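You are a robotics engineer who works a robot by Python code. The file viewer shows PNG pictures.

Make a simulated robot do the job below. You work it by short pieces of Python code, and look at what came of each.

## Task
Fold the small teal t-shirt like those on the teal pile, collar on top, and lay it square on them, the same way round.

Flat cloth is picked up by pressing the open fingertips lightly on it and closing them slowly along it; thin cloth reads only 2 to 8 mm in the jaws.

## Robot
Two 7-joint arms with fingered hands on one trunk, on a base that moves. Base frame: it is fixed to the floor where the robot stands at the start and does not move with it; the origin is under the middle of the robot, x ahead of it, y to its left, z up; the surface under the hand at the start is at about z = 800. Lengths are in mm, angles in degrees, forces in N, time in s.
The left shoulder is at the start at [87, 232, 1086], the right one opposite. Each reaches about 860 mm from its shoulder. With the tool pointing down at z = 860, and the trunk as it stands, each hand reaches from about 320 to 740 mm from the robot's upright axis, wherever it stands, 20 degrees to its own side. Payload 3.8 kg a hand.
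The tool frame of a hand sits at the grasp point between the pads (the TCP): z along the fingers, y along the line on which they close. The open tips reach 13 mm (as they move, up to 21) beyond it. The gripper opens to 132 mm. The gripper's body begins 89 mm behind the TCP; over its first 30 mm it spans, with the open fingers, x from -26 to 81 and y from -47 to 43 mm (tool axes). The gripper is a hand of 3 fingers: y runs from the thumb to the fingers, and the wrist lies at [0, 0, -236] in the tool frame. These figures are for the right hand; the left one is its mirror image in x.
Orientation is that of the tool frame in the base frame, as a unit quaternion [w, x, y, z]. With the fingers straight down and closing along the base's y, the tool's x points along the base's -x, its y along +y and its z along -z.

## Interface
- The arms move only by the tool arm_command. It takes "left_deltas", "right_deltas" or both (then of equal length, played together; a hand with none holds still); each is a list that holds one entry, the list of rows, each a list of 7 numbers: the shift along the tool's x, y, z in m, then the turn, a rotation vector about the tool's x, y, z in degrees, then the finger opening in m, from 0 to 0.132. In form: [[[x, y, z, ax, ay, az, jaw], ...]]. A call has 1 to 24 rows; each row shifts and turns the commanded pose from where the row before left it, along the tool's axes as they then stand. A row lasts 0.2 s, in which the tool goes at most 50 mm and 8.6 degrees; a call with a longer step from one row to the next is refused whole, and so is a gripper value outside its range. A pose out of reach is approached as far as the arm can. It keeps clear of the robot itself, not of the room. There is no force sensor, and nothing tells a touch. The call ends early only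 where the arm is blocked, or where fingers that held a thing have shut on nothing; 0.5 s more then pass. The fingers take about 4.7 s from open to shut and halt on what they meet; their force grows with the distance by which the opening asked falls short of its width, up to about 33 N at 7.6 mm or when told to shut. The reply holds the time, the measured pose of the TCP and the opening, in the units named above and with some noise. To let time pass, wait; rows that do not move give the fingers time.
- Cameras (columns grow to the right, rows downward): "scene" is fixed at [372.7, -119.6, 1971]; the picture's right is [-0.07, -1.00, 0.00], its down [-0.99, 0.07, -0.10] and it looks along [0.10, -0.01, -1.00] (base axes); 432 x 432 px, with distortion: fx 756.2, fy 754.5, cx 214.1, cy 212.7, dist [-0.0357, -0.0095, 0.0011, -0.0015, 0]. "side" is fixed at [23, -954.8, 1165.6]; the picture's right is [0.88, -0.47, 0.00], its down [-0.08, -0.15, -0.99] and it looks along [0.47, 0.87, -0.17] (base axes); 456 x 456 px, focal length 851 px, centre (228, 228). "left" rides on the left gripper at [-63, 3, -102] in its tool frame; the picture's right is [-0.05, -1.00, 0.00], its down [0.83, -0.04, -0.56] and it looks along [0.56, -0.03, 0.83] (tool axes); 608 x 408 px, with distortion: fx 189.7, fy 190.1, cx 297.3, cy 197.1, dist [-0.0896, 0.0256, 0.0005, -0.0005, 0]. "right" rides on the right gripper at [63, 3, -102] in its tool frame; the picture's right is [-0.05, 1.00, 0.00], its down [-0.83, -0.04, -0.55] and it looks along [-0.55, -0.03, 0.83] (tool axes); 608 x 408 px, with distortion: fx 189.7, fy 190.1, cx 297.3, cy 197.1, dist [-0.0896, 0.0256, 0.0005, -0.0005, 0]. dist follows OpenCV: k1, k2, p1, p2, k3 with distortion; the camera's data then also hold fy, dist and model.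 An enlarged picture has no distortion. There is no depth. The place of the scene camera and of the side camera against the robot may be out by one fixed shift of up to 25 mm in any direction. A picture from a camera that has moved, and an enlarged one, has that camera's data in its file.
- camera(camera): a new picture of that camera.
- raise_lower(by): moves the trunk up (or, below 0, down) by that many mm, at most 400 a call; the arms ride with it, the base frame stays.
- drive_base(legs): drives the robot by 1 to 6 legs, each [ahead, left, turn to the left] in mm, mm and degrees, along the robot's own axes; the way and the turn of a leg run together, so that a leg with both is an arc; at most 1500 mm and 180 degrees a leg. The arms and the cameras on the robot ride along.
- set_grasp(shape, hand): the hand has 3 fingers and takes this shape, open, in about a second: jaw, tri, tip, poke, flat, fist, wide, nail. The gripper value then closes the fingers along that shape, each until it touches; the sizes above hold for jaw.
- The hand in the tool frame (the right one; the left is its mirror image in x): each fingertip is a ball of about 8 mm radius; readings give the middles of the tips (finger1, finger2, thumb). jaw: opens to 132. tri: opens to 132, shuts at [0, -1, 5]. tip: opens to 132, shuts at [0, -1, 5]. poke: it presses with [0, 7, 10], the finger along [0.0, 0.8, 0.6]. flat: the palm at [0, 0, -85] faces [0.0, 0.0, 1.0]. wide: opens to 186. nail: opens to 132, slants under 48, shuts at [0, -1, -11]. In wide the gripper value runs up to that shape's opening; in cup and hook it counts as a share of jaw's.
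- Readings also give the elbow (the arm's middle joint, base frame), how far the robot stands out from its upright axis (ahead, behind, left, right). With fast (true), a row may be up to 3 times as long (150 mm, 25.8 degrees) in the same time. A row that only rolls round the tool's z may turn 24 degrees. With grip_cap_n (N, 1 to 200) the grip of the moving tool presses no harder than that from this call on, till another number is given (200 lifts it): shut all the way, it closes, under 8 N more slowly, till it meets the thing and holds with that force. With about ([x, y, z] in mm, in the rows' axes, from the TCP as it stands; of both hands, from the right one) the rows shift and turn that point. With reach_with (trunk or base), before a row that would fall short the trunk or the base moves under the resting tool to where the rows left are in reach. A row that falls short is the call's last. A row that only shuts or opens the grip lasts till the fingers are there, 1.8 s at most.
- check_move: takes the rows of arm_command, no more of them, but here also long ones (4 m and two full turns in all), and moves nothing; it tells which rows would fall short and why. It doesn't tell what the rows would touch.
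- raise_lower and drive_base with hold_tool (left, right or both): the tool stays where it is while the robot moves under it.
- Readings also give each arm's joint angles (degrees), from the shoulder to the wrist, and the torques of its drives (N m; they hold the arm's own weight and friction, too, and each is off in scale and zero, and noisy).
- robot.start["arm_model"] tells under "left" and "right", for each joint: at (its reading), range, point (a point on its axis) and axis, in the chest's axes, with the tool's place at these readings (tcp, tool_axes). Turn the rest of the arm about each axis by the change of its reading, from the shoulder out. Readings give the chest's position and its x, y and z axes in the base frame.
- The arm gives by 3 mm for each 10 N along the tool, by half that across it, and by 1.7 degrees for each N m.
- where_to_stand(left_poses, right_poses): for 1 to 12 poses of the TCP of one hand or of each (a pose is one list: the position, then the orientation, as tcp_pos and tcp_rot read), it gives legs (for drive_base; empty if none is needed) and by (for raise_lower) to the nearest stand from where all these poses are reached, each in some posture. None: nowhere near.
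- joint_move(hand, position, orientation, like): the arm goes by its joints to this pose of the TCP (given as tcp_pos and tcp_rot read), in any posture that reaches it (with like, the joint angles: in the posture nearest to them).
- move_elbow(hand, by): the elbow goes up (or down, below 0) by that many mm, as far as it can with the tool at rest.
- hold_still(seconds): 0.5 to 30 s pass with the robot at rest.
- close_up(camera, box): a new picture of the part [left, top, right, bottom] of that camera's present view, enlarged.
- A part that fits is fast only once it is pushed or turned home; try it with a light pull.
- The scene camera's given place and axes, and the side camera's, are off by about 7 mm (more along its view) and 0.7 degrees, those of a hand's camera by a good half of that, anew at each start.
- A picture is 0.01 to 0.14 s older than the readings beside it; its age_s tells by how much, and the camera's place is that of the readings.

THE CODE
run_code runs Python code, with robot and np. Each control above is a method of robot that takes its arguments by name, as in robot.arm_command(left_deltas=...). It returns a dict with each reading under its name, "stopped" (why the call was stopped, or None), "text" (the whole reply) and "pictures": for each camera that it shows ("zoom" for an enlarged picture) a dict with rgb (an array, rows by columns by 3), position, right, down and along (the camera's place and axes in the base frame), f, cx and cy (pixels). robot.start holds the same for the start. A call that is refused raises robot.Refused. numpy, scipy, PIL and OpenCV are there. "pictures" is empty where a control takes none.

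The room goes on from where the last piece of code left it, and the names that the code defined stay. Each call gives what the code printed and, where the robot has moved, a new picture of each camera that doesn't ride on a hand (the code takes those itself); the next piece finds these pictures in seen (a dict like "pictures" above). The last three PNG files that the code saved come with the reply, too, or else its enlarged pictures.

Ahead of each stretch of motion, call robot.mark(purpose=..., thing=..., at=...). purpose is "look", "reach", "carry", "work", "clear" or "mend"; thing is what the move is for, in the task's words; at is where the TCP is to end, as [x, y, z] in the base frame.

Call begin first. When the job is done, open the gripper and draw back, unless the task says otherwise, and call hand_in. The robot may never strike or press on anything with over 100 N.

Request:
begin()

```text
The code runs in /workdir/runs/start0.
t: 0.0
left_tcp_pos: [423.4, 122.2, 1062.2]
left_tcp_rot: [0.003, 0.004, 1.0, -0.001]
left_opening: 132.0
left_shape: jaw
left_fingertips: [[-12.7, 73.8, 4.8], [12.6, 74.1, 5.7], [-0.4, -74.1, 3.4]]
left_joint angles: [144.7, 67.8, -82.0, 108.2, -57.4, 96.8, -17.1]
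left_joint torques: [17.39, 0.28, 6.44, -3.81, -0.12, -0.04, -0.06]
left_elbow: [314.0, 397.2, 1247.1]
right_tcp_pos: [530.3, -286.7, 1034.2]
right_tcp_rot: [-0.003, -0.004, 1.0, 0.0]
right_opening: 132.0
right_shape: jaw
right_fingertips: [[11.6, 73.8, 5.2], [-12.1, 74.5, 4.6], [0.1, -75.6, 4.3]]
right_joint angles: [141.0, 78.9, -95.0, 88.8, 114.3, -97.9, -51.5]
right_joint torques: [11.8, -0.06, 6.13, -3.31, -0.19, -0.12, 0.21]
right_elbow: [286.2, -449.0, 1219.1]
trunk travel left (down, up): [-370.0, 112.0]
robot x, y, heading: [-0.6, -1.0, -0.1]
stands out: [580.0, 280.0, 460.0, 530.0]
chest position: [42.4, 0.2, 1068.7]
chest axes: [[0.8885, 0.0, -0.4588], [0.0, 1.0, 0.0], [0.4588, 0.0, 0.8885]]
at 0 s; pictures: scene, side
```

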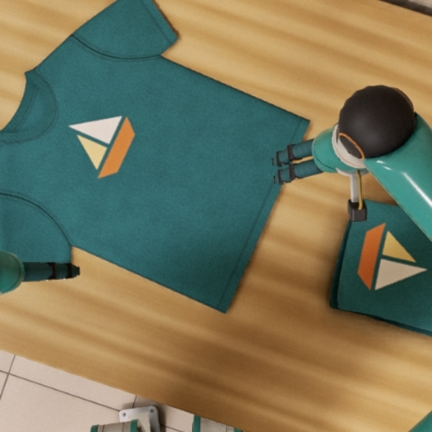

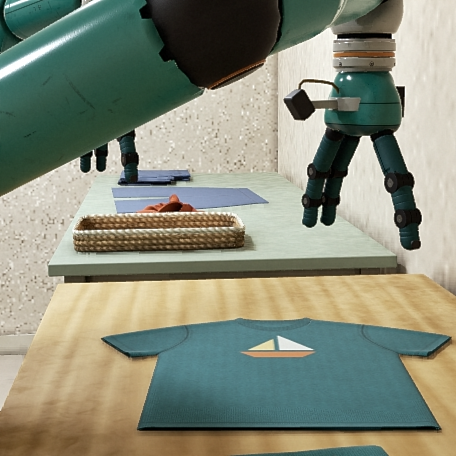

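```python
import numpy as np, cv2
from PIL import Image
print(robot.start.keys())
print(robot.start['arm_model'])
P={}
for c in ['scene','side','left','right']:
    r=robot.camera(camera=c)
    p=r['pictures'][c]; P[c]=p
    print(c,{k:v for k,v in p.items() if k!='rgb'})
def save(p,name,s=2):
    im=p['rgb'] if isinstance(p,dict) else p
    Image.fromarray(im).resize((im.shape[1]*s,im.shape[0]*s),Image.LANCZOS).save(name)
save(P['scene'],'scene.png');save(P['left'],'left.png');save(P['right'],'right.png')
```

```text
dict_keys(['stopped', 'text', 't', 'left_tcp_pos', 'left_tcp_rot', 'left_opening', 'left_shape', 'left_fingertips', 'left_joint angles', 'left_joint torques', 'left_elbow', 'right_tcp_pos', 'right_tcp_rot', 'right_opening', 'right_shape', 'right_fingertips', 'right_joint angles', 'right_joint torques', 'right_elbow', 'trunk travel left (down, up)', 'robot x, y, heading', 'stands out', 'chest position', 'chest axes', 'pictures', 'arm_model'])
{'left': {'at': [144.69, 67.76, -82.01, 108.19, -57.37, 96.76, -17.06], 'range': [[-66.0, 170.0], [-23.0, 147.0], [-147.0, 147.0], [2.0, 144.0], [-164.0, 164.0], [-115.0, 115.0], [-172.0, 172.0]], 'point': [[20.0, 173.9, 0.0], [31.8, 232.0, 35.4], [67.3, 288.5, 105.4], [159.9, 396.5, 283.0], [192.0, 314.9, 330.4], [232.1, 122.4, 378.4], [257.5, 122.4, 329.6]], 'axis': [[0.0, -0.9553, -0.2955], [-0.8161, -0.1708, 0.5522], [-0.3671, -0.5847, -0.7234], [0.8702, 0.0589, -0.4892], [-0.1977, 0.9512, -0.237], [0.8493, 0.2869, 0.443], [-0.4627, 0.001, 0.8865]], 'slides': [False, False, False, False, False, False, False], 'tcp': [341.4, 122.2, 168.9], 'tool_axes': [[-0.8865, 0.0067, -0.4627], [0.0064, 1.0, 0.0022], [0.4627, -0.001, -0.8865]]}, 'right': {'at': [141.0, 78.88, -95.01, 88.82, 114.28, -97.86, -51.52], 'range': [[-66.0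, 170.0], [-23.0, 147.0], [-147.0, 147.0], [2.0, 144.0], [-164.0, 164.0], [-115.0, 115.0], [-172.0, 172.0]], 'point': [[20.0, -173.9, 0.0], [32.8, -232.2, 34.6], [61.7, -303.0, 93.8], [147.4, -449.4, 245.6], [215.4, -412.3, 308.3], [342.1, -286.6, 403.8], [367.0, -286.6, 354.8]], 'axis': [[0.0, -0.9553, 0.2955], [0.7772, -0.186, -0.6012], [0.2984, -0.7322, 0.6123], [-0.7258, 0.2425, 0.6437], [0.6258, 0.6213, 0.4716], [0.5588, -0.7789, 0.2847], [0.4536, -0.0004, -0.8912]], 'slides': [False, False, False, False, False, False, False], 'tcp': [449.3, -286.7, 193.1], 'tool_axes': [[-0.8912, -0.0063, -0.4536], [-0.0054, 1.0, -0.0032], [0.4536, -0.0004, -0.8912]]}}
scene {'position': array([ 372.7, -119.6, 1971. ]), 'right': array([-0.0694, -0.9976,  0.    ]), 'down': array([-0.9927,  0.069 , -0.0989]), 'along': array([ 0.0987, -0.0069, -0.9951]), 'f': 756.2, 'cx': 214.1, 'cy': 212.7, 'fy': 754.5, 'dist': array([-0.0357, -0.0095,  0.0011, -0.0015,  0.    ]), 'model': 'radial', 'age_s': 0.093}
side {'position': array([  23. , -954.8, 1165.6]), 'right': array([ 0.8811, -0.473 ,  0.    ]), 'down': array([-0.0782, -0.1457, -0.9862]), 'along': array([ 0.4664,  0.869 , -0.1654]), 'f': 850.9, 'cx': 228.0, 'cy': 228.0, 'age_s': 0.077}
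left {'position': array([ 486.9,  124.7, 1164.5]), 'right': array([ 0.0466, -0.9989,  0.0014]), 'down': array([-0.833 , -0.0381,  0.5519]), 'along': array([-0.5512, -0.0269, -0.834 ]), 'f': 189.7, 'cx': 297.3, 'cy': 197.1, 'fy': 190.1, 'dist': array([-0.0896,  0.0256,  0.0005, -0.0005,  0.    ]), 'model': 'radial', 'age_s': 0.026}
right {'position': array([ 467.5, -283.6, 1136.4]), 'right': array([ 0.0445,  0.999 , -0.001 ]), 'down': array([ 0.8343, -0.0367,  0.55  ]), 'along': array([ 0.5495, -0.0253, -0.8352]), 'f': 189.7, 'cx': 297.3, 'cy': 197.1, 'fy': 190.1, 'dist': array([-0.0896,  0.0256,  0.0005, -0.0005,  0.    ]), 'model': 'radial', 'age_s': 0.045}
at 0 s; pictures: scene.png, left.png, right.png
```

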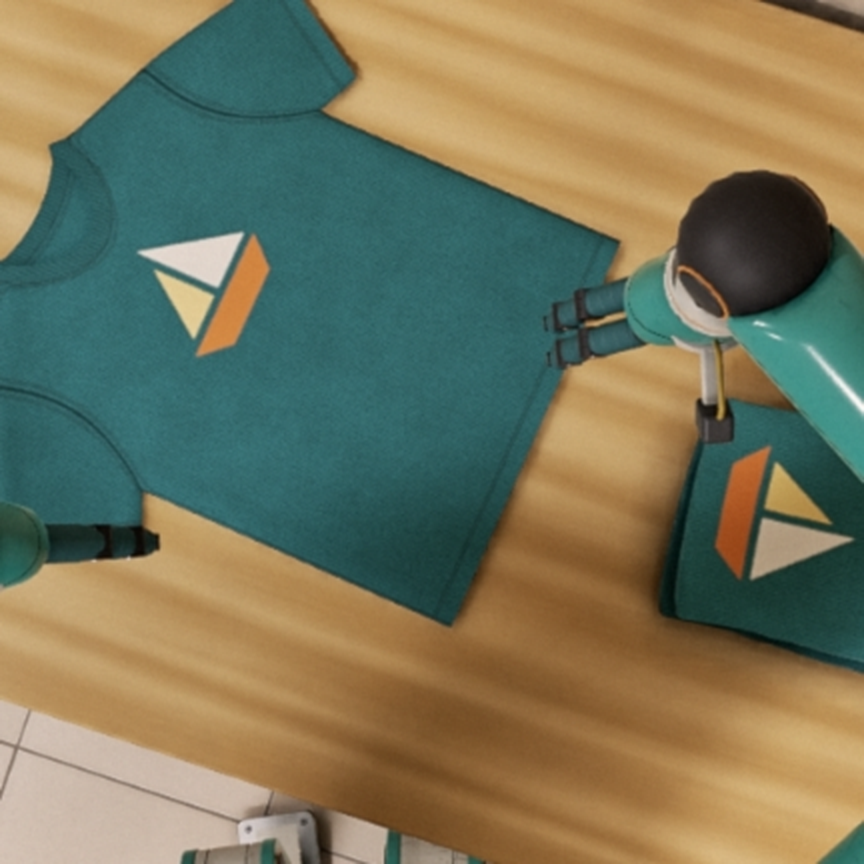

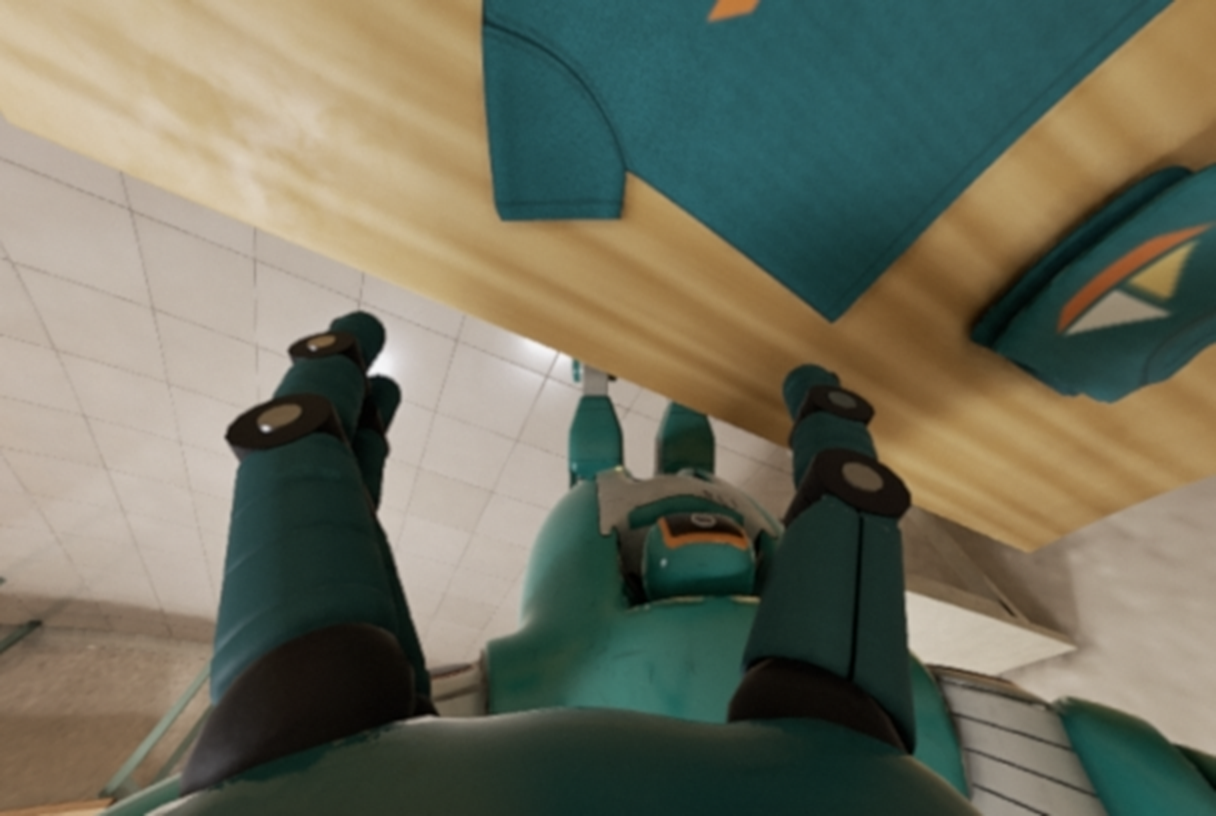

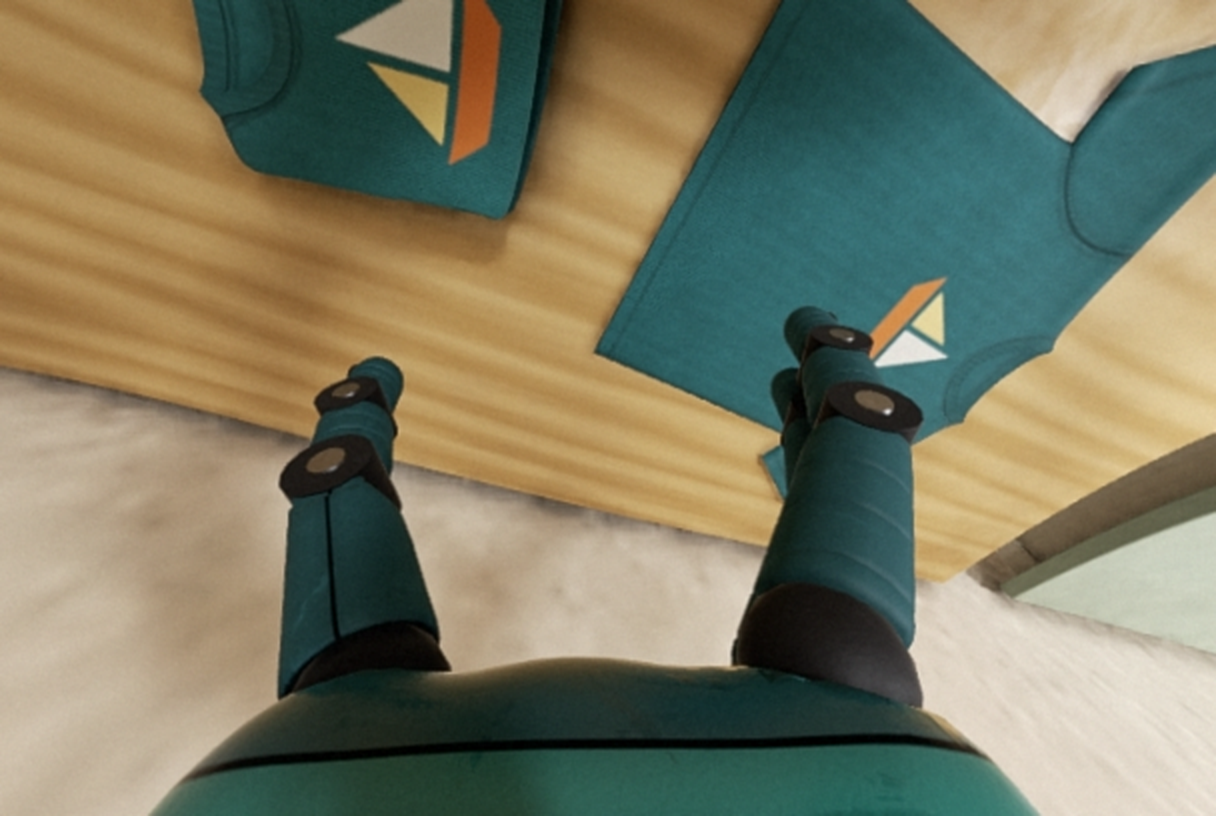

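```python
def proj(p,X):
    X=np.asarray(X,float); d=X-p['position']
    x=d@p['right']; y=d@p['down']; z=d@p['along']
    x=x/z; y=y/z
    if 'dist' in p and p['dist'] is not None:
        k1,k2,p1,p2,k3=p['dist']; r2=x*x+y*y
        f=1+k1*r2+k2*r2*r2+k3*r2**3
        xd=x*f+2*p1*x*y+p2*(r2+2*x*x); yd=y*f+p1*(r2+2*y*y)+2*p2*x*y
        x,y=xd,yd
    u=p['f']*x+p['cx']; v=p.get('fy',p['f'])*y+p['cy']
    bad=z<=1
    u=np.where(bad,-1e4,u); v=np.where(bad,-1e4,v)
    return np.stack([u,v],-1)
def ray(p,u,v):
    K=np.array([[p['f'],0,p['cx']],[0,p.get('fy',p['f']),p['cy']],[0,0,1.]])
    D=np.array(p['dist'],float) if 'dist' in p and p['dist'] is not None else np.zeros(5)
    n=cv2.undistortPointsIter(np.array([[[u,v]]],float),K,D,None,None,(3,100,1e-9))[0,0]
    d=p['right']*n[0]+p['down']*n[1]+p['along']
    return d/np.linalg.norm(d)
def onz(p,u,v,z=800):
    d=ray(p,u,v); t=(z-p['position'][2])/d[2]; return p['position']+t*d
def tri(obs):
    A=np.zeros((3,3));b=np.zeros(3)
    for p,u,v in obs:
        d=ray(p,u,v);M=np.eye(3)-np.outer(d,d);A+=M;b+=M@p['position']
    X=np.linalg.solve(A,b)
    return X,[np.linalg.norm((np.eye(3)-np.outer(ray(p,u,v),ray(p,u,v)))@(X-p['position'])).round(1) for p,u,v in obs]
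def ortho(p,z=800,xr=(100,900),yr=(-700,400),s=1.0,grid=True):
    xs=np.arange(xr[1],xr[0],-1/s); ys=np.arange(yr[1],yr[0],-1/s)
    Y,X=np.meshgrid(ys,xs)
    uv=proj(p,np.stack([X,Y,np.full_like(X,z)],-1)).astype(np.float32)
    im=cv2.remap(p['rgb'],uv[...,0],uv[...,1],cv2.INTER_CUBIC)
    im=np.ascontiguousarray(im)
    if grid:
        ov=im.copy()
        for x in range(int(np.ceil(xr[0]/50)*50),xr[1],50):
            r=int((xr[1]-x)*s); cv2.line(ov,(0,r),(im.shape[1],r),(255,255,255),1)
        for y in range(int(np.ceil(yr[0]/50)*50),yr[1],50):
            c=int((yr[1]-y)*s); cv2.line(ov,(c,0),(c,im.shape[0]),(255,255,255),1)
        im=cv2.addWeighted(im,0.75,ov,0.25,0)
        for x in range(int(np.ceil(xr[0]/50)*50),xr[1],50):
            cv2.putText(im,str(x),(2,int((xr[1]-x)*s)-2),0,0.4,(255,255,0),1)
        for y in range(int(np.ceil(yr[0]/50)*50),yr[1],50):
            cv2.putText(im,str(y),(int((yr[1]-y)*s)+2,12),0,0.4,(255,255,0),1)
    return im
for c in ['scene','left','right']:
    Image.fromarray(ortho(P[c])).save('o_'+c+'.png')
```

```text
at 0 s; pictures: o_scene.png, o_left.png, o_right.png
```

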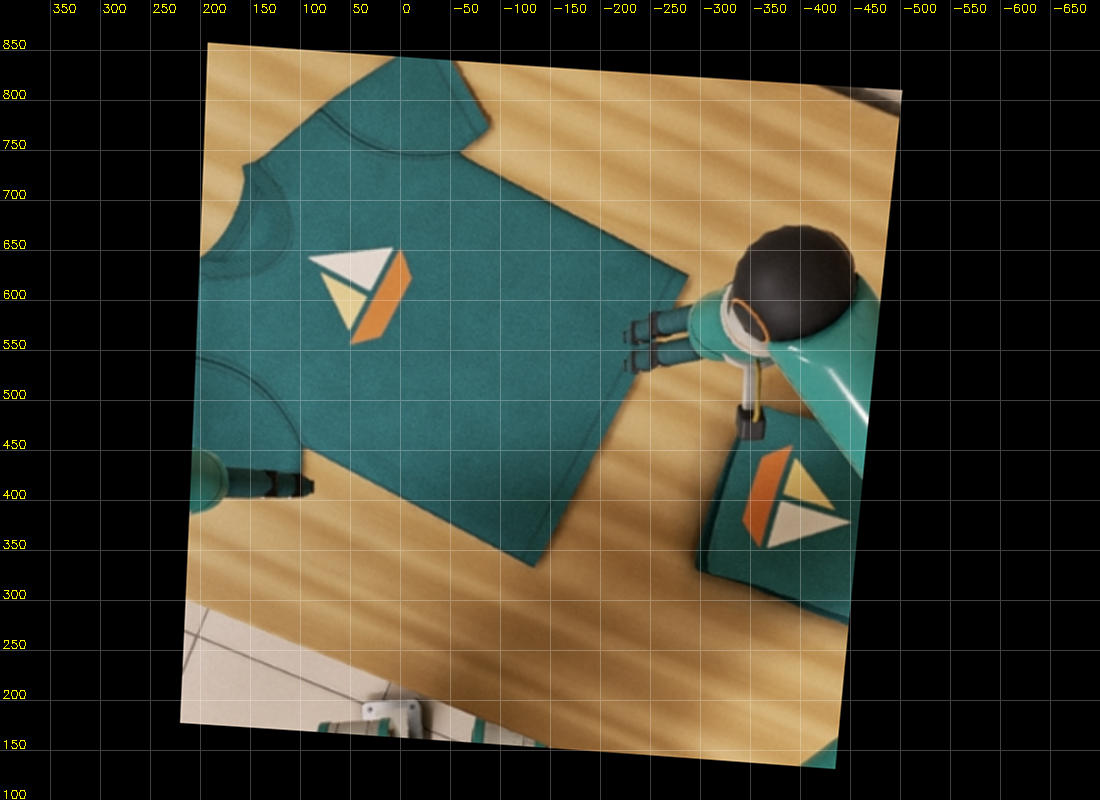

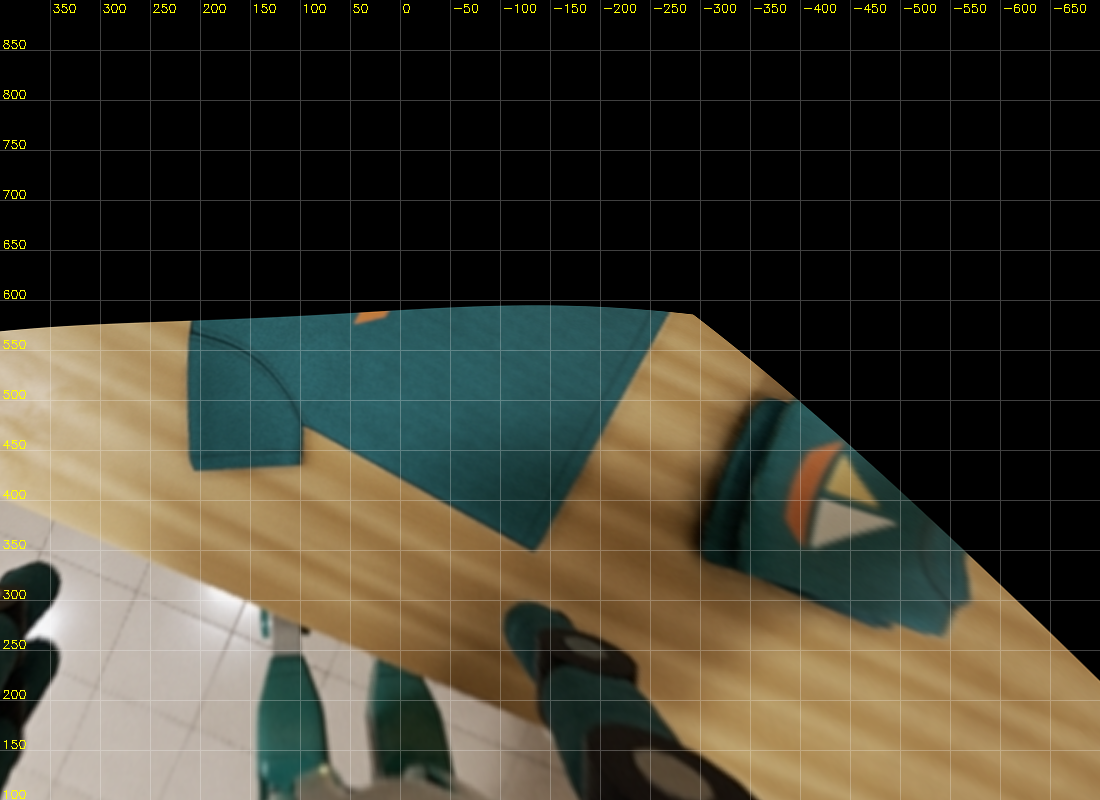

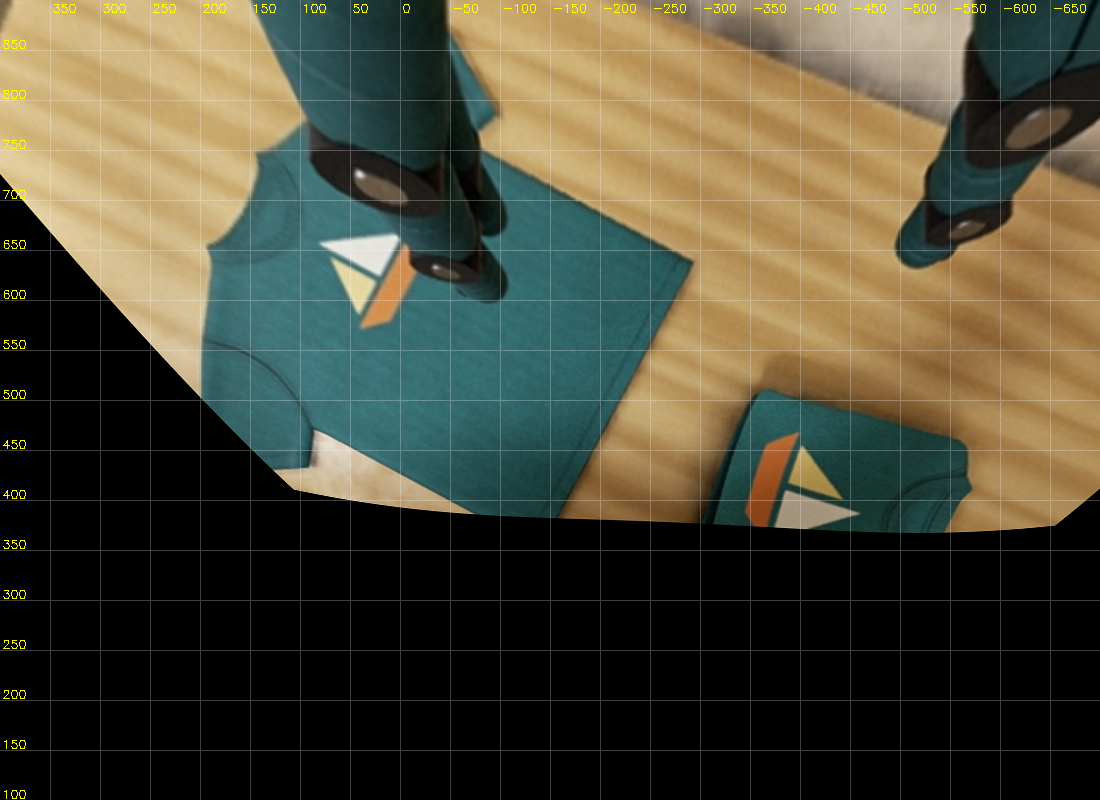

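```python
def zoom(c,box,name=None):
    r=robot.close_up(camera=c,box=box); p=r['pictures']['zoom']
    if name: Image.fromarray(p['rgb']).save(name)
    return p
z1=zoom('left',[470,60,608,220],'z1.png')
z2=zoom('right',[80,0,300,130],'z2.png')
z3=zoom('scene',[312,190,432,350],'z3.png')
print(z1['rgb'].shape,z2['rgb'].shape,{k:v for k,v in z1.items() if k!='rgb'})
```

```text
(410, 608, 3) (410, 608, 3) {'position': array([ 486.9,  124.7, 1164.5]), 'right': array([ 0.0466, -0.9989,  0.0014]), 'down': array([-0.833 , -0.0381,  0.5519]), 'along': array([-0.5512, -0.0269, -0.834 ]), 'f': 448.2, 'cx': -261.1, 'cy': 351.4, 'age_s': 0.026}
at 0 s; pictures: z1.png, z2.png, z3.png
```

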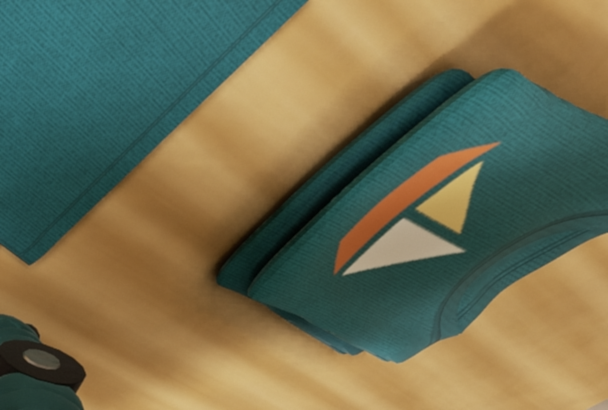

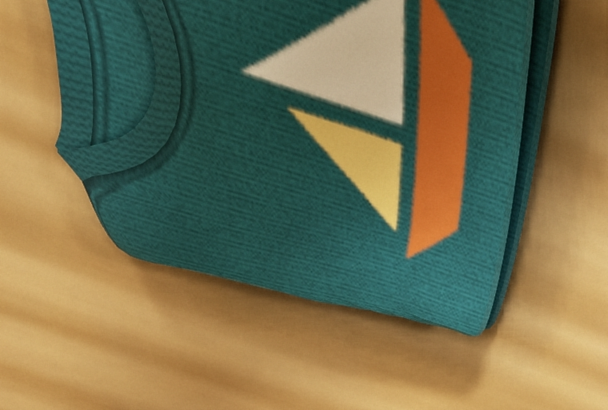

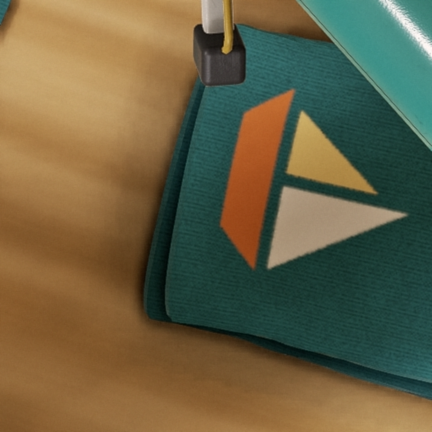

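```python
z4=zoom('side',[90,290,456,456],'z4.png')
z5=zoom('scene',[0,40,140,200],'z5.png')
z6=zoom('side',[200,400,456,456],'z6.png')
```

```text
at 0 s; pictures: z4.png, z5.png, z6.png
```

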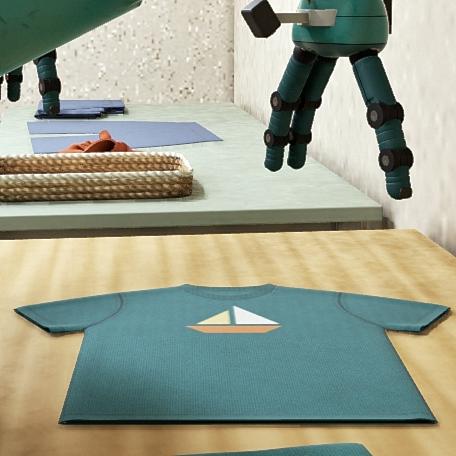

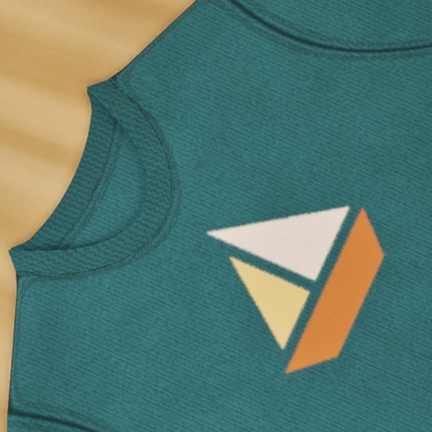

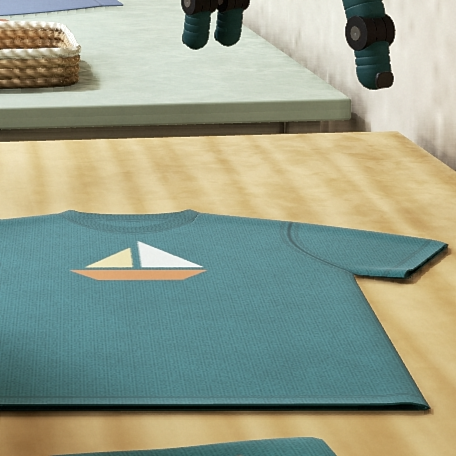

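```python
z4=zoom('side',[380,390,456,456],'z4.png')
z5=zoom('side',[95,310,171,386],'z5.png')
z6=zoom('side',[120,385,196,456],'z6.png')
```

```text
at 0 s; pictures: z4.png, z5.png, z6.png
```

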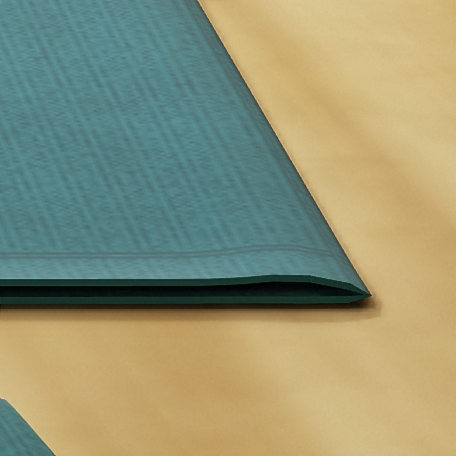

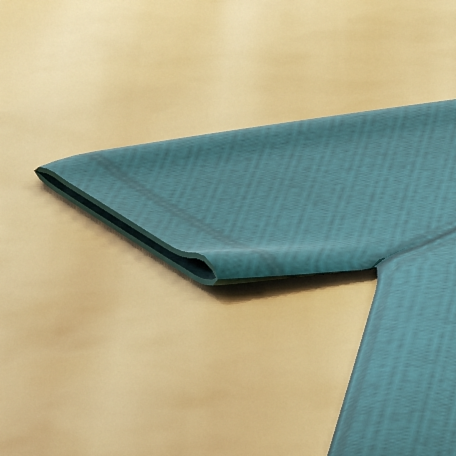

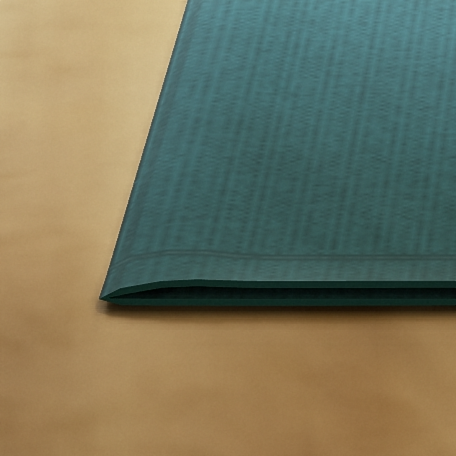

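```python
def mosaic(cam,boxes,**kw):
    return [zoom(cam,b) for b in boxes]
def ortho_multi(ps,z=803,xr=(200,950),yr=(-650,350),s=1.0,grid=True):
    xs=np.arange(xr[1],xr[0],-1/s); ys=np.arange(yr[1],yr[0],-1/s)
    out=np.zeros((len(xs),len(ys),3),np.uint8)
    Y,X=np.meshgrid(ys,xs); W=np.stack([X,Y,np.full_like(X,z)],-1)
    for p in ps:
        uv=proj(p,W).astype(np.float32); h,w=p['rgb'].shape[:2]
        m=(uv[...,0]>1)&(uv[...,0]<w-2)&(uv[...,1]>1)&(uv[...,1]<h-2)
        im=cv2.remap(p['rgb'],uv[...,0],uv[...,1],cv2.INTER_LINEAR); out[m]=im[m]
    return out
def teal(im):
    im=im.astype(int); return ((im[...,1]-im[...,0])>8)&((im[...,2]-im[...,0])>0)
SB=[[a,b,a+144,b+144] for a in (0,144,288) for b in (0,144,288)]
S0=mosaic('scene',SB)
L0=mosaic('left',[[200,0,352,130],[330,0,490,170],[470,60,608,220]])
R0=mosaic('right',[[80,0,300,130],[280,0,460,200],[400,0,608,260]])
D0=mosaic('side',[[90,304,242,456],[200,304,352,456],[304,304,456,456]])
for n,ps in (('s',S0),('l',L0),('r',R0)):
    Image.fromarray(ortho_multi(ps,s=1.2)).save('m_%s.png'%n)
```

```text
at 0 s; pictures: m_s.png, m_l.png, m_r.png
```

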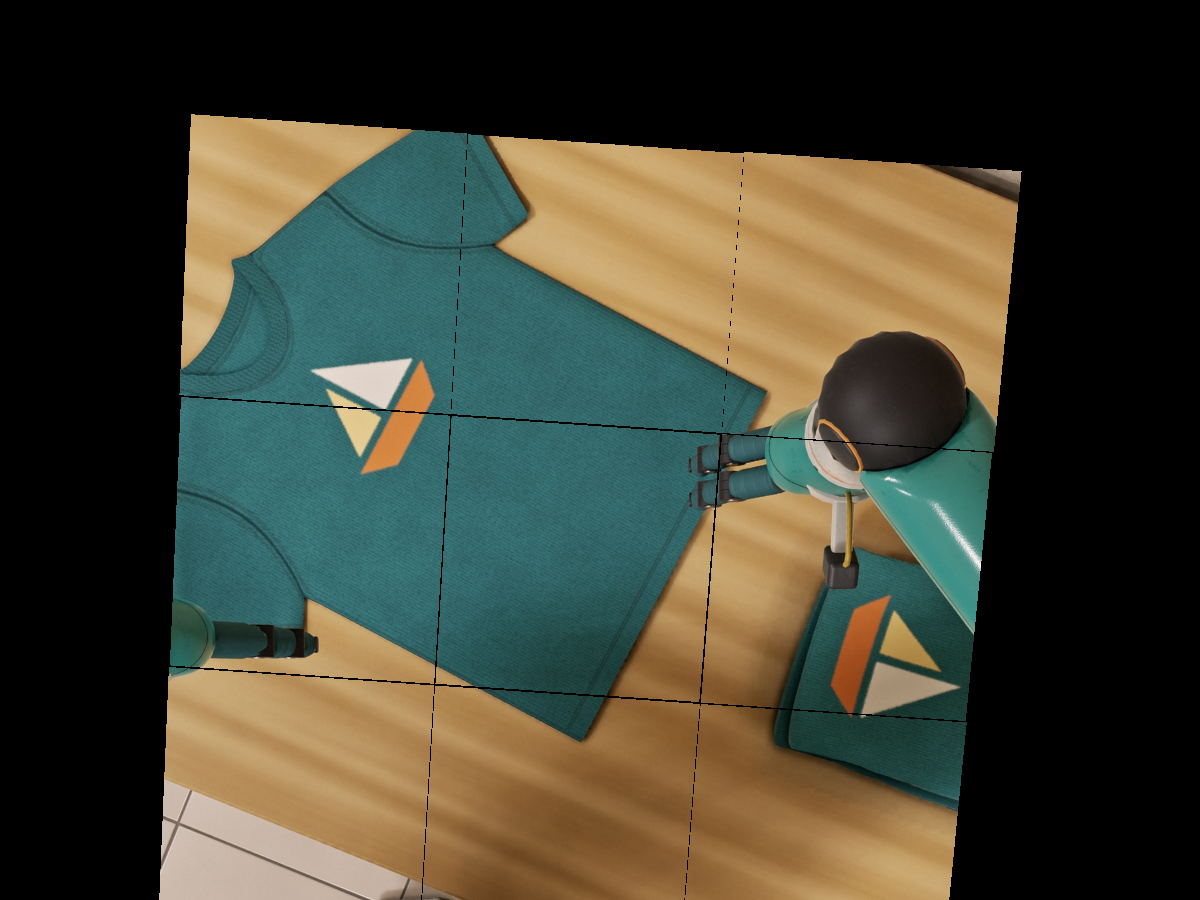

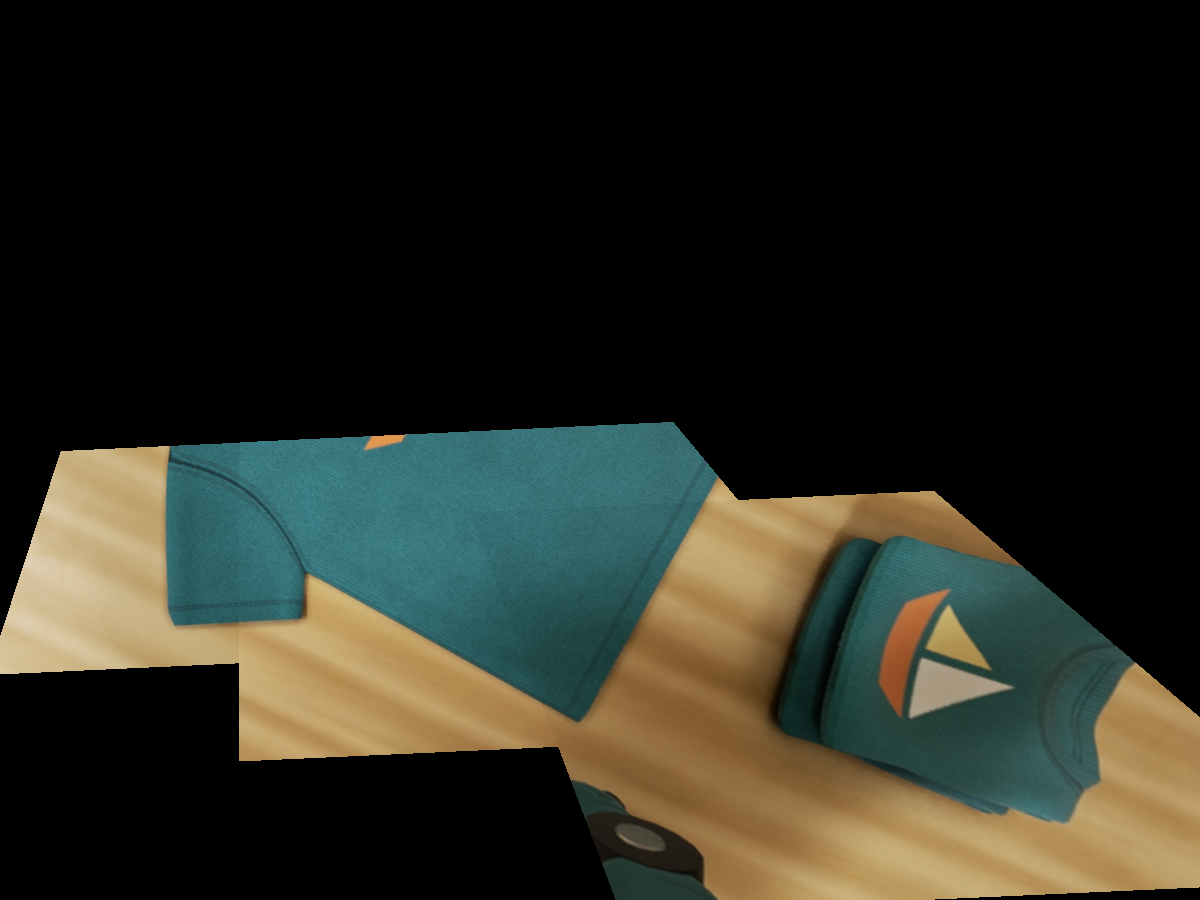

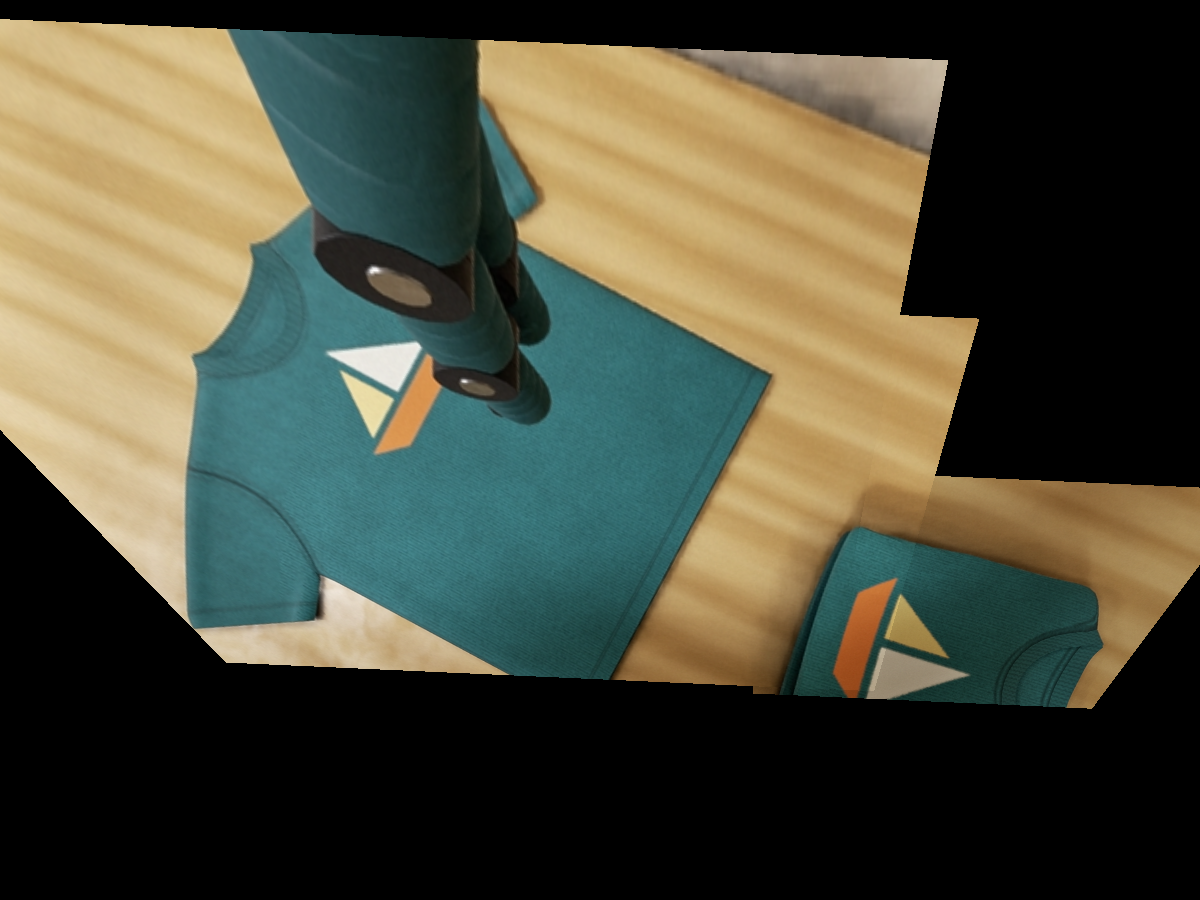

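```python
from scipy.spatial.transform import Rotation as Rot
def Rq(q): return Rot.from_quat([q[1],q[2],q[3],q[0]])
def qR(R): q=R.as_quat(); return [q[3],q[0],q[1],q[2]]
st=robot.start
def tips(st,h): return np.array(st[h+'_tcp_pos'])+Rq(st[h+'_tcp_rot']).apply(np.array(st[h+'_fingertips']))
print(tips(st,'left'),tips(st,'right'))
za=zoom('side',[290,130,440,280],'za.png'); zb=zoom('side',[70,120,146,196],'zb.png'); zc=zoom('scene',[255,130,327,202],'zc.png')
for p in (za,zb,zc): print(proj(p,tips(st,'left')).round(1).tolist(),proj(p,tips(st,'right')).round(1).tolist())
```

```text
[[ 436.71895331  195.88625476 1057.33057061]
 [ 411.42801267  196.38666595 1056.27799737]
 [ 423.22712309   48.0924404  1058.94888893]] [[ 518.07899553 -212.99528402 1029.07146301]
 [ 541.7758106  -212.10569676 1029.52927257]
 [ 530.77899053 -362.29848404 1029.89886303]]
[[-572.5, 98.7], [-624.7, 103.2], [-481.2, 124.2]] [[57.3, 262.9], [112.3, 256.4], [370.0, 323.9]]
[[190.1, 254.9], [87.2, 263.7], [370.3, 305.2]] [[1433.1, 578.9], [1541.7, 566.2], [2050.3, 699.4]]
[[-1821.8, 736.1], [-1818.1, 861.5], [-1090.1, 751.7]] [[149.9, 222.9], [137.1, 112.2], [850.2, 114.5]]
at 0 s; pictures: za.png, zb.png, zc.png
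```

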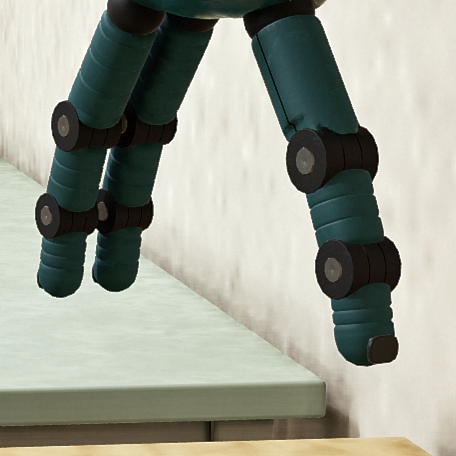

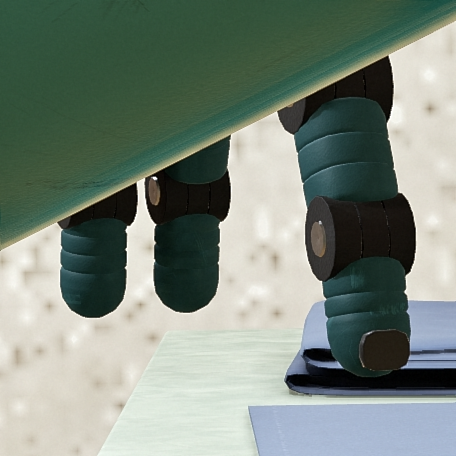

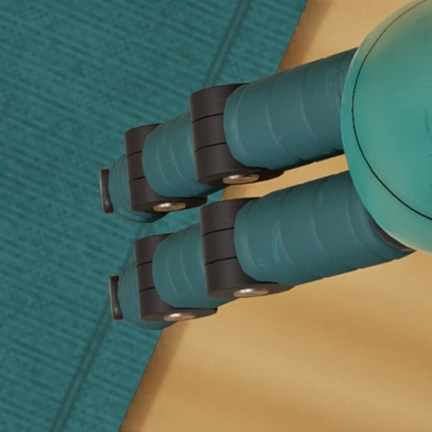

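```python
from scipy.optimize import least_squares
def opx(c,r,s=1.2,z=803): return np.array([950-r/s,350-c/s,z])
obs=[]
def addo(cam,d):
    for k,(c,r) in d.items():
        v=opx(c,r)-P[cam]['position']; obs.append((cam,k,v/np.linalg.norm(v)))
addo('scene',dict(nH=(582,741),fH=(767,391),nA=(305,597),hN=(361,473),wA=(311,370),yA=(327,389),fC=(232,260),fCL=(527,214),phF=(891,595),pwA=(960,687),pwN=(862,717),pyF=(894,611),pyA=(940,670)))
addo('left',dict(nH=(579,722),nA=(305,572),hN=(364,450),cT=(173,625),cL=(303,617),phF=(950,589),pwA=(1014,687),pwN=(910,719),pyF=(948,605),pyA=(992,669)))
addo('right',dict(fH=(772,374),nA=(320,573),hN=(374,455),wA=(326,353),yA=(340,371),fC=(251,245),nC=(192,355),cT=(192,628),cL=(316,619),fCL=(537,203),phF=(896,578),pwA=(969,675),pyF=(900,594),pyA=(948,658)))
for p,k,u,v in [(z6,'nH',100,297),(z4,'fH',372,295),(z5,'nA',378,265),(z5,'cT',35,171),(za,'r1',59,277),(za,'r2',114,271),(za,'r3',363,338),(zb,'l1',186,281),(zb,'l2',93,286),(zb,'l3',366,336)]:
    obs.append(('side',k,ray(p,u,v)))
obs+= [('scene','r1',ray(zc,150,292)),('scene','r2',ray(zc,140,185))]
known={**{'r%d'%(i+1):t for i,t in enumerate(tips(st,'right'))},**{'l%d'%(i+1):t for i,t in enumerate(tips(st,'left'))}}
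names=sorted({o[1] for o in obs}-set(known)); cams=['scene','side','left','right']
flat={'nH':3,'fH':3,'nA':3,'hN':6,'wA':6,'yA':6,'fC':3,'nC':3,'cT':3,'cL':5,'fCL':5}
def unpack(x):
    C={c:(x[6*i:6*i+3],x[6*i+3:6*i+6]) for i,c in enumerate(cams)}
    X={n:x[31+3*i:34+3*i] for i,n in enumerate(names)}
    X.update({k:v+(x[25:28] if k[0]=='r' else x[28:31]) for k,v in known.items()})
    return C,x[24],X
def res(x):
    C,zt,X=unpack(x); r=[]
    for cam,k,d in obs:
        t,w=C[cam]; d2=Rot.from_rotvec(np.radians(w)).apply(d); v=X[k]-P[cam]['position']-t
        r+=list((v-d2*(v@d2))/1.2)
    for c in cams:
        t,w=C[c]
        if c=='left': t=t-x[28:31]
        if c=='right': t=t-x[25:28]
        r+=list(t/(14 if c in('scene','side') else 3)); r+=list(w/(0.5 if c in('scene','side') else 0.4))
    r+=list(x[25:31]/2.5)
    for k,h in flat.items(): r.append((X[k][2]-zt-h)/1.5)
    r.append((zt-800)/10)
    return np.array(r)
x0=np.zeros(31+3*len(names)); x0[24]=800
for i,n in enumerate(names):
    cam,k,d=[o for o in obs if o[1]==n][0]; x0[31+3*i:34+3*i]=P[cam]['position']+d*(803-P[cam]['position'][2])/d[2]
sol=least_squares(res,x0); C,zt,X=unpack(sol.x)
print('cost',sol.cost,'zt',zt,np.sqrt(np.linalg.inv(sol.jac.T@sol.jac)[24,24]),sol.x[25:31].round(1))
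for c in cams: print(c,C[c][0].round(1),C[c][1].round(2))
for n in names: print(n,X[n].round(1))
```

```text
cost 10.673942730073358 zt 797.6834712894031 2.753308720866446 [ 0.8 -0.2  0.5 -1.3  0.3 -0.6]
scene [10.2  1.2 -1.9] [-0.06 -0.42 -0.55]
side [ 4.5 -4.3  7.4] [-0.01  0.2   0.31]
left [-0.1 -0.5 -1.2] [-0.01 -0.09  0.55]
right [-0.9  0.6  4.9] [ 0.27 -0.2  -0.31]
cL [436.3  96.6 802.7]
cT [428.9 204.9 801. ]
fC [756.1 153.6 801. ]
fCL [790.6 -92.8 802.3]
fH [ 642.5 -292.4  801. ]
hN [575.8  47.1 803.1]
nA [474.2  95.1 801. ]
nC [662.9 205.6 800.7]
nH [ 350.8 -134.7  800.8]
phF [ 467.6 -384.4  838.9]
pwA [ 393.1 -441.   834.1]
pwN [ 368.9 -360.9  835.1]
pyA [ 406.6 -425.   833.8]
pyF [ 455.2 -387.9  835.7]
wA [662.4  87.7 803.3]
yA [646.4  74.7 803.7]
at 0 s; pictures: none, as the robot has not moved
```

```python
def fix(p,cam):
    t,w=C[cam]; R=Rot.from_rotvec(np.radians(w)); q=dict(p)
    q['position']=p['position']+t
    for k in('right','down','along'): q[k]=R.apply(p[k])
    return q
class Fr:
    def __init__(s,o,ang):
        s.o=np.array(o,float); s.ang=ang; a=np.radians(ang); s.u=np.array([np.cos(a),np.sin(a)]); s.v=np.array([-np.sin(a),np.cos(a)])
    def w(s,u,v,z): 
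        u=np.asarray(u,float);v=np.asarray(v,float)
        return np.stack([s.o[0]+u*s.u[0]+v*s.v[0],s.o[1]+u*s.u[1]+v*s.v[1],z+0*u],-1)
    def l(s,X): X=np.asarray(X,float); d=X[...,:2]-s.o; return np.stack([d@s.u,d@s.v,X[...,2]],-1)
def top(ps,F,z,ur,vr,s=1.5,g=50):
    us=np.arange(ur[1],ur[0],-1/s); vs=np.arange(vr[1],vr[0],-1/s)
    V,U=np.meshgrid(vs,us); W=F.w(U,V,z); out=np.zeros(U.shape+(3,),np.uint8)
    for p in ps:
        uv=proj(p,W).astype(np.float32); h,w=p['rgb'].shape[:2]
        m=(uv[...,0]>0)&(uv[...,0]<w-1)&(uv[...,1]>0)&(uv[...,1]<h-1)
        im=cv2.remap(p['rgb'],uv[...,0],uv[...,1],cv2.INTER_LINEAR); out[m]=im[m]
    if g:
        ov=out.copy()
        U_=range(int(np.ceil(ur[0]/g)*g),int(ur[1]),g); V_=range(int(np.ceil(vr[0]/g)*g),int(vr[1]),g)
        for u in U_: r=int(round((ur[1]-u)*s)); cv2.line(ov,(0,r),(out.shape[1],r),(255,255,255),1)
        for v in V_: c=int(round((vr[1]-v)*s)); cv2.line(ov,(c,0),(c,out.shape[0]),(255,255,255),1)
        out=cv2.addWeighted(out,0.75,ov,0.25,0)
        for u in U_: cv2.putText(out,str(u),(2,int((ur[1]-u)*s)-2),0,0.45,(255,255,0),1)
        for v in V_: cv2.putText(out,str(v),(int((vr[1]-v)*s)+2,12),0,0.45,(255,255,0),1)
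    return out
def sv(im,n): Image.fromarray(im).save(n)
SF=Fr([496.65,-213.55],-28.4)
fS=[fix(p,'scene') for p in [P['scene']]+S0]; fL=[fix(p,'left') for p in [P['left']]+L0]; fR=[fix(p,'right') for p in [P['right']]+R0]
sv(top(fR+fL+fS,SF,802,(-380,420),(-380,560),s=1.3),'a.png')
PF=Fr([400,-420],-15)
sv(np.hstack([top(q,PF,832,(-140,140),(-150,150),s=1.8,g=25) for q in (fS,fL,fR)]),'b.png')
```

```text
at 0 s; pictures: a.png, b.png
```

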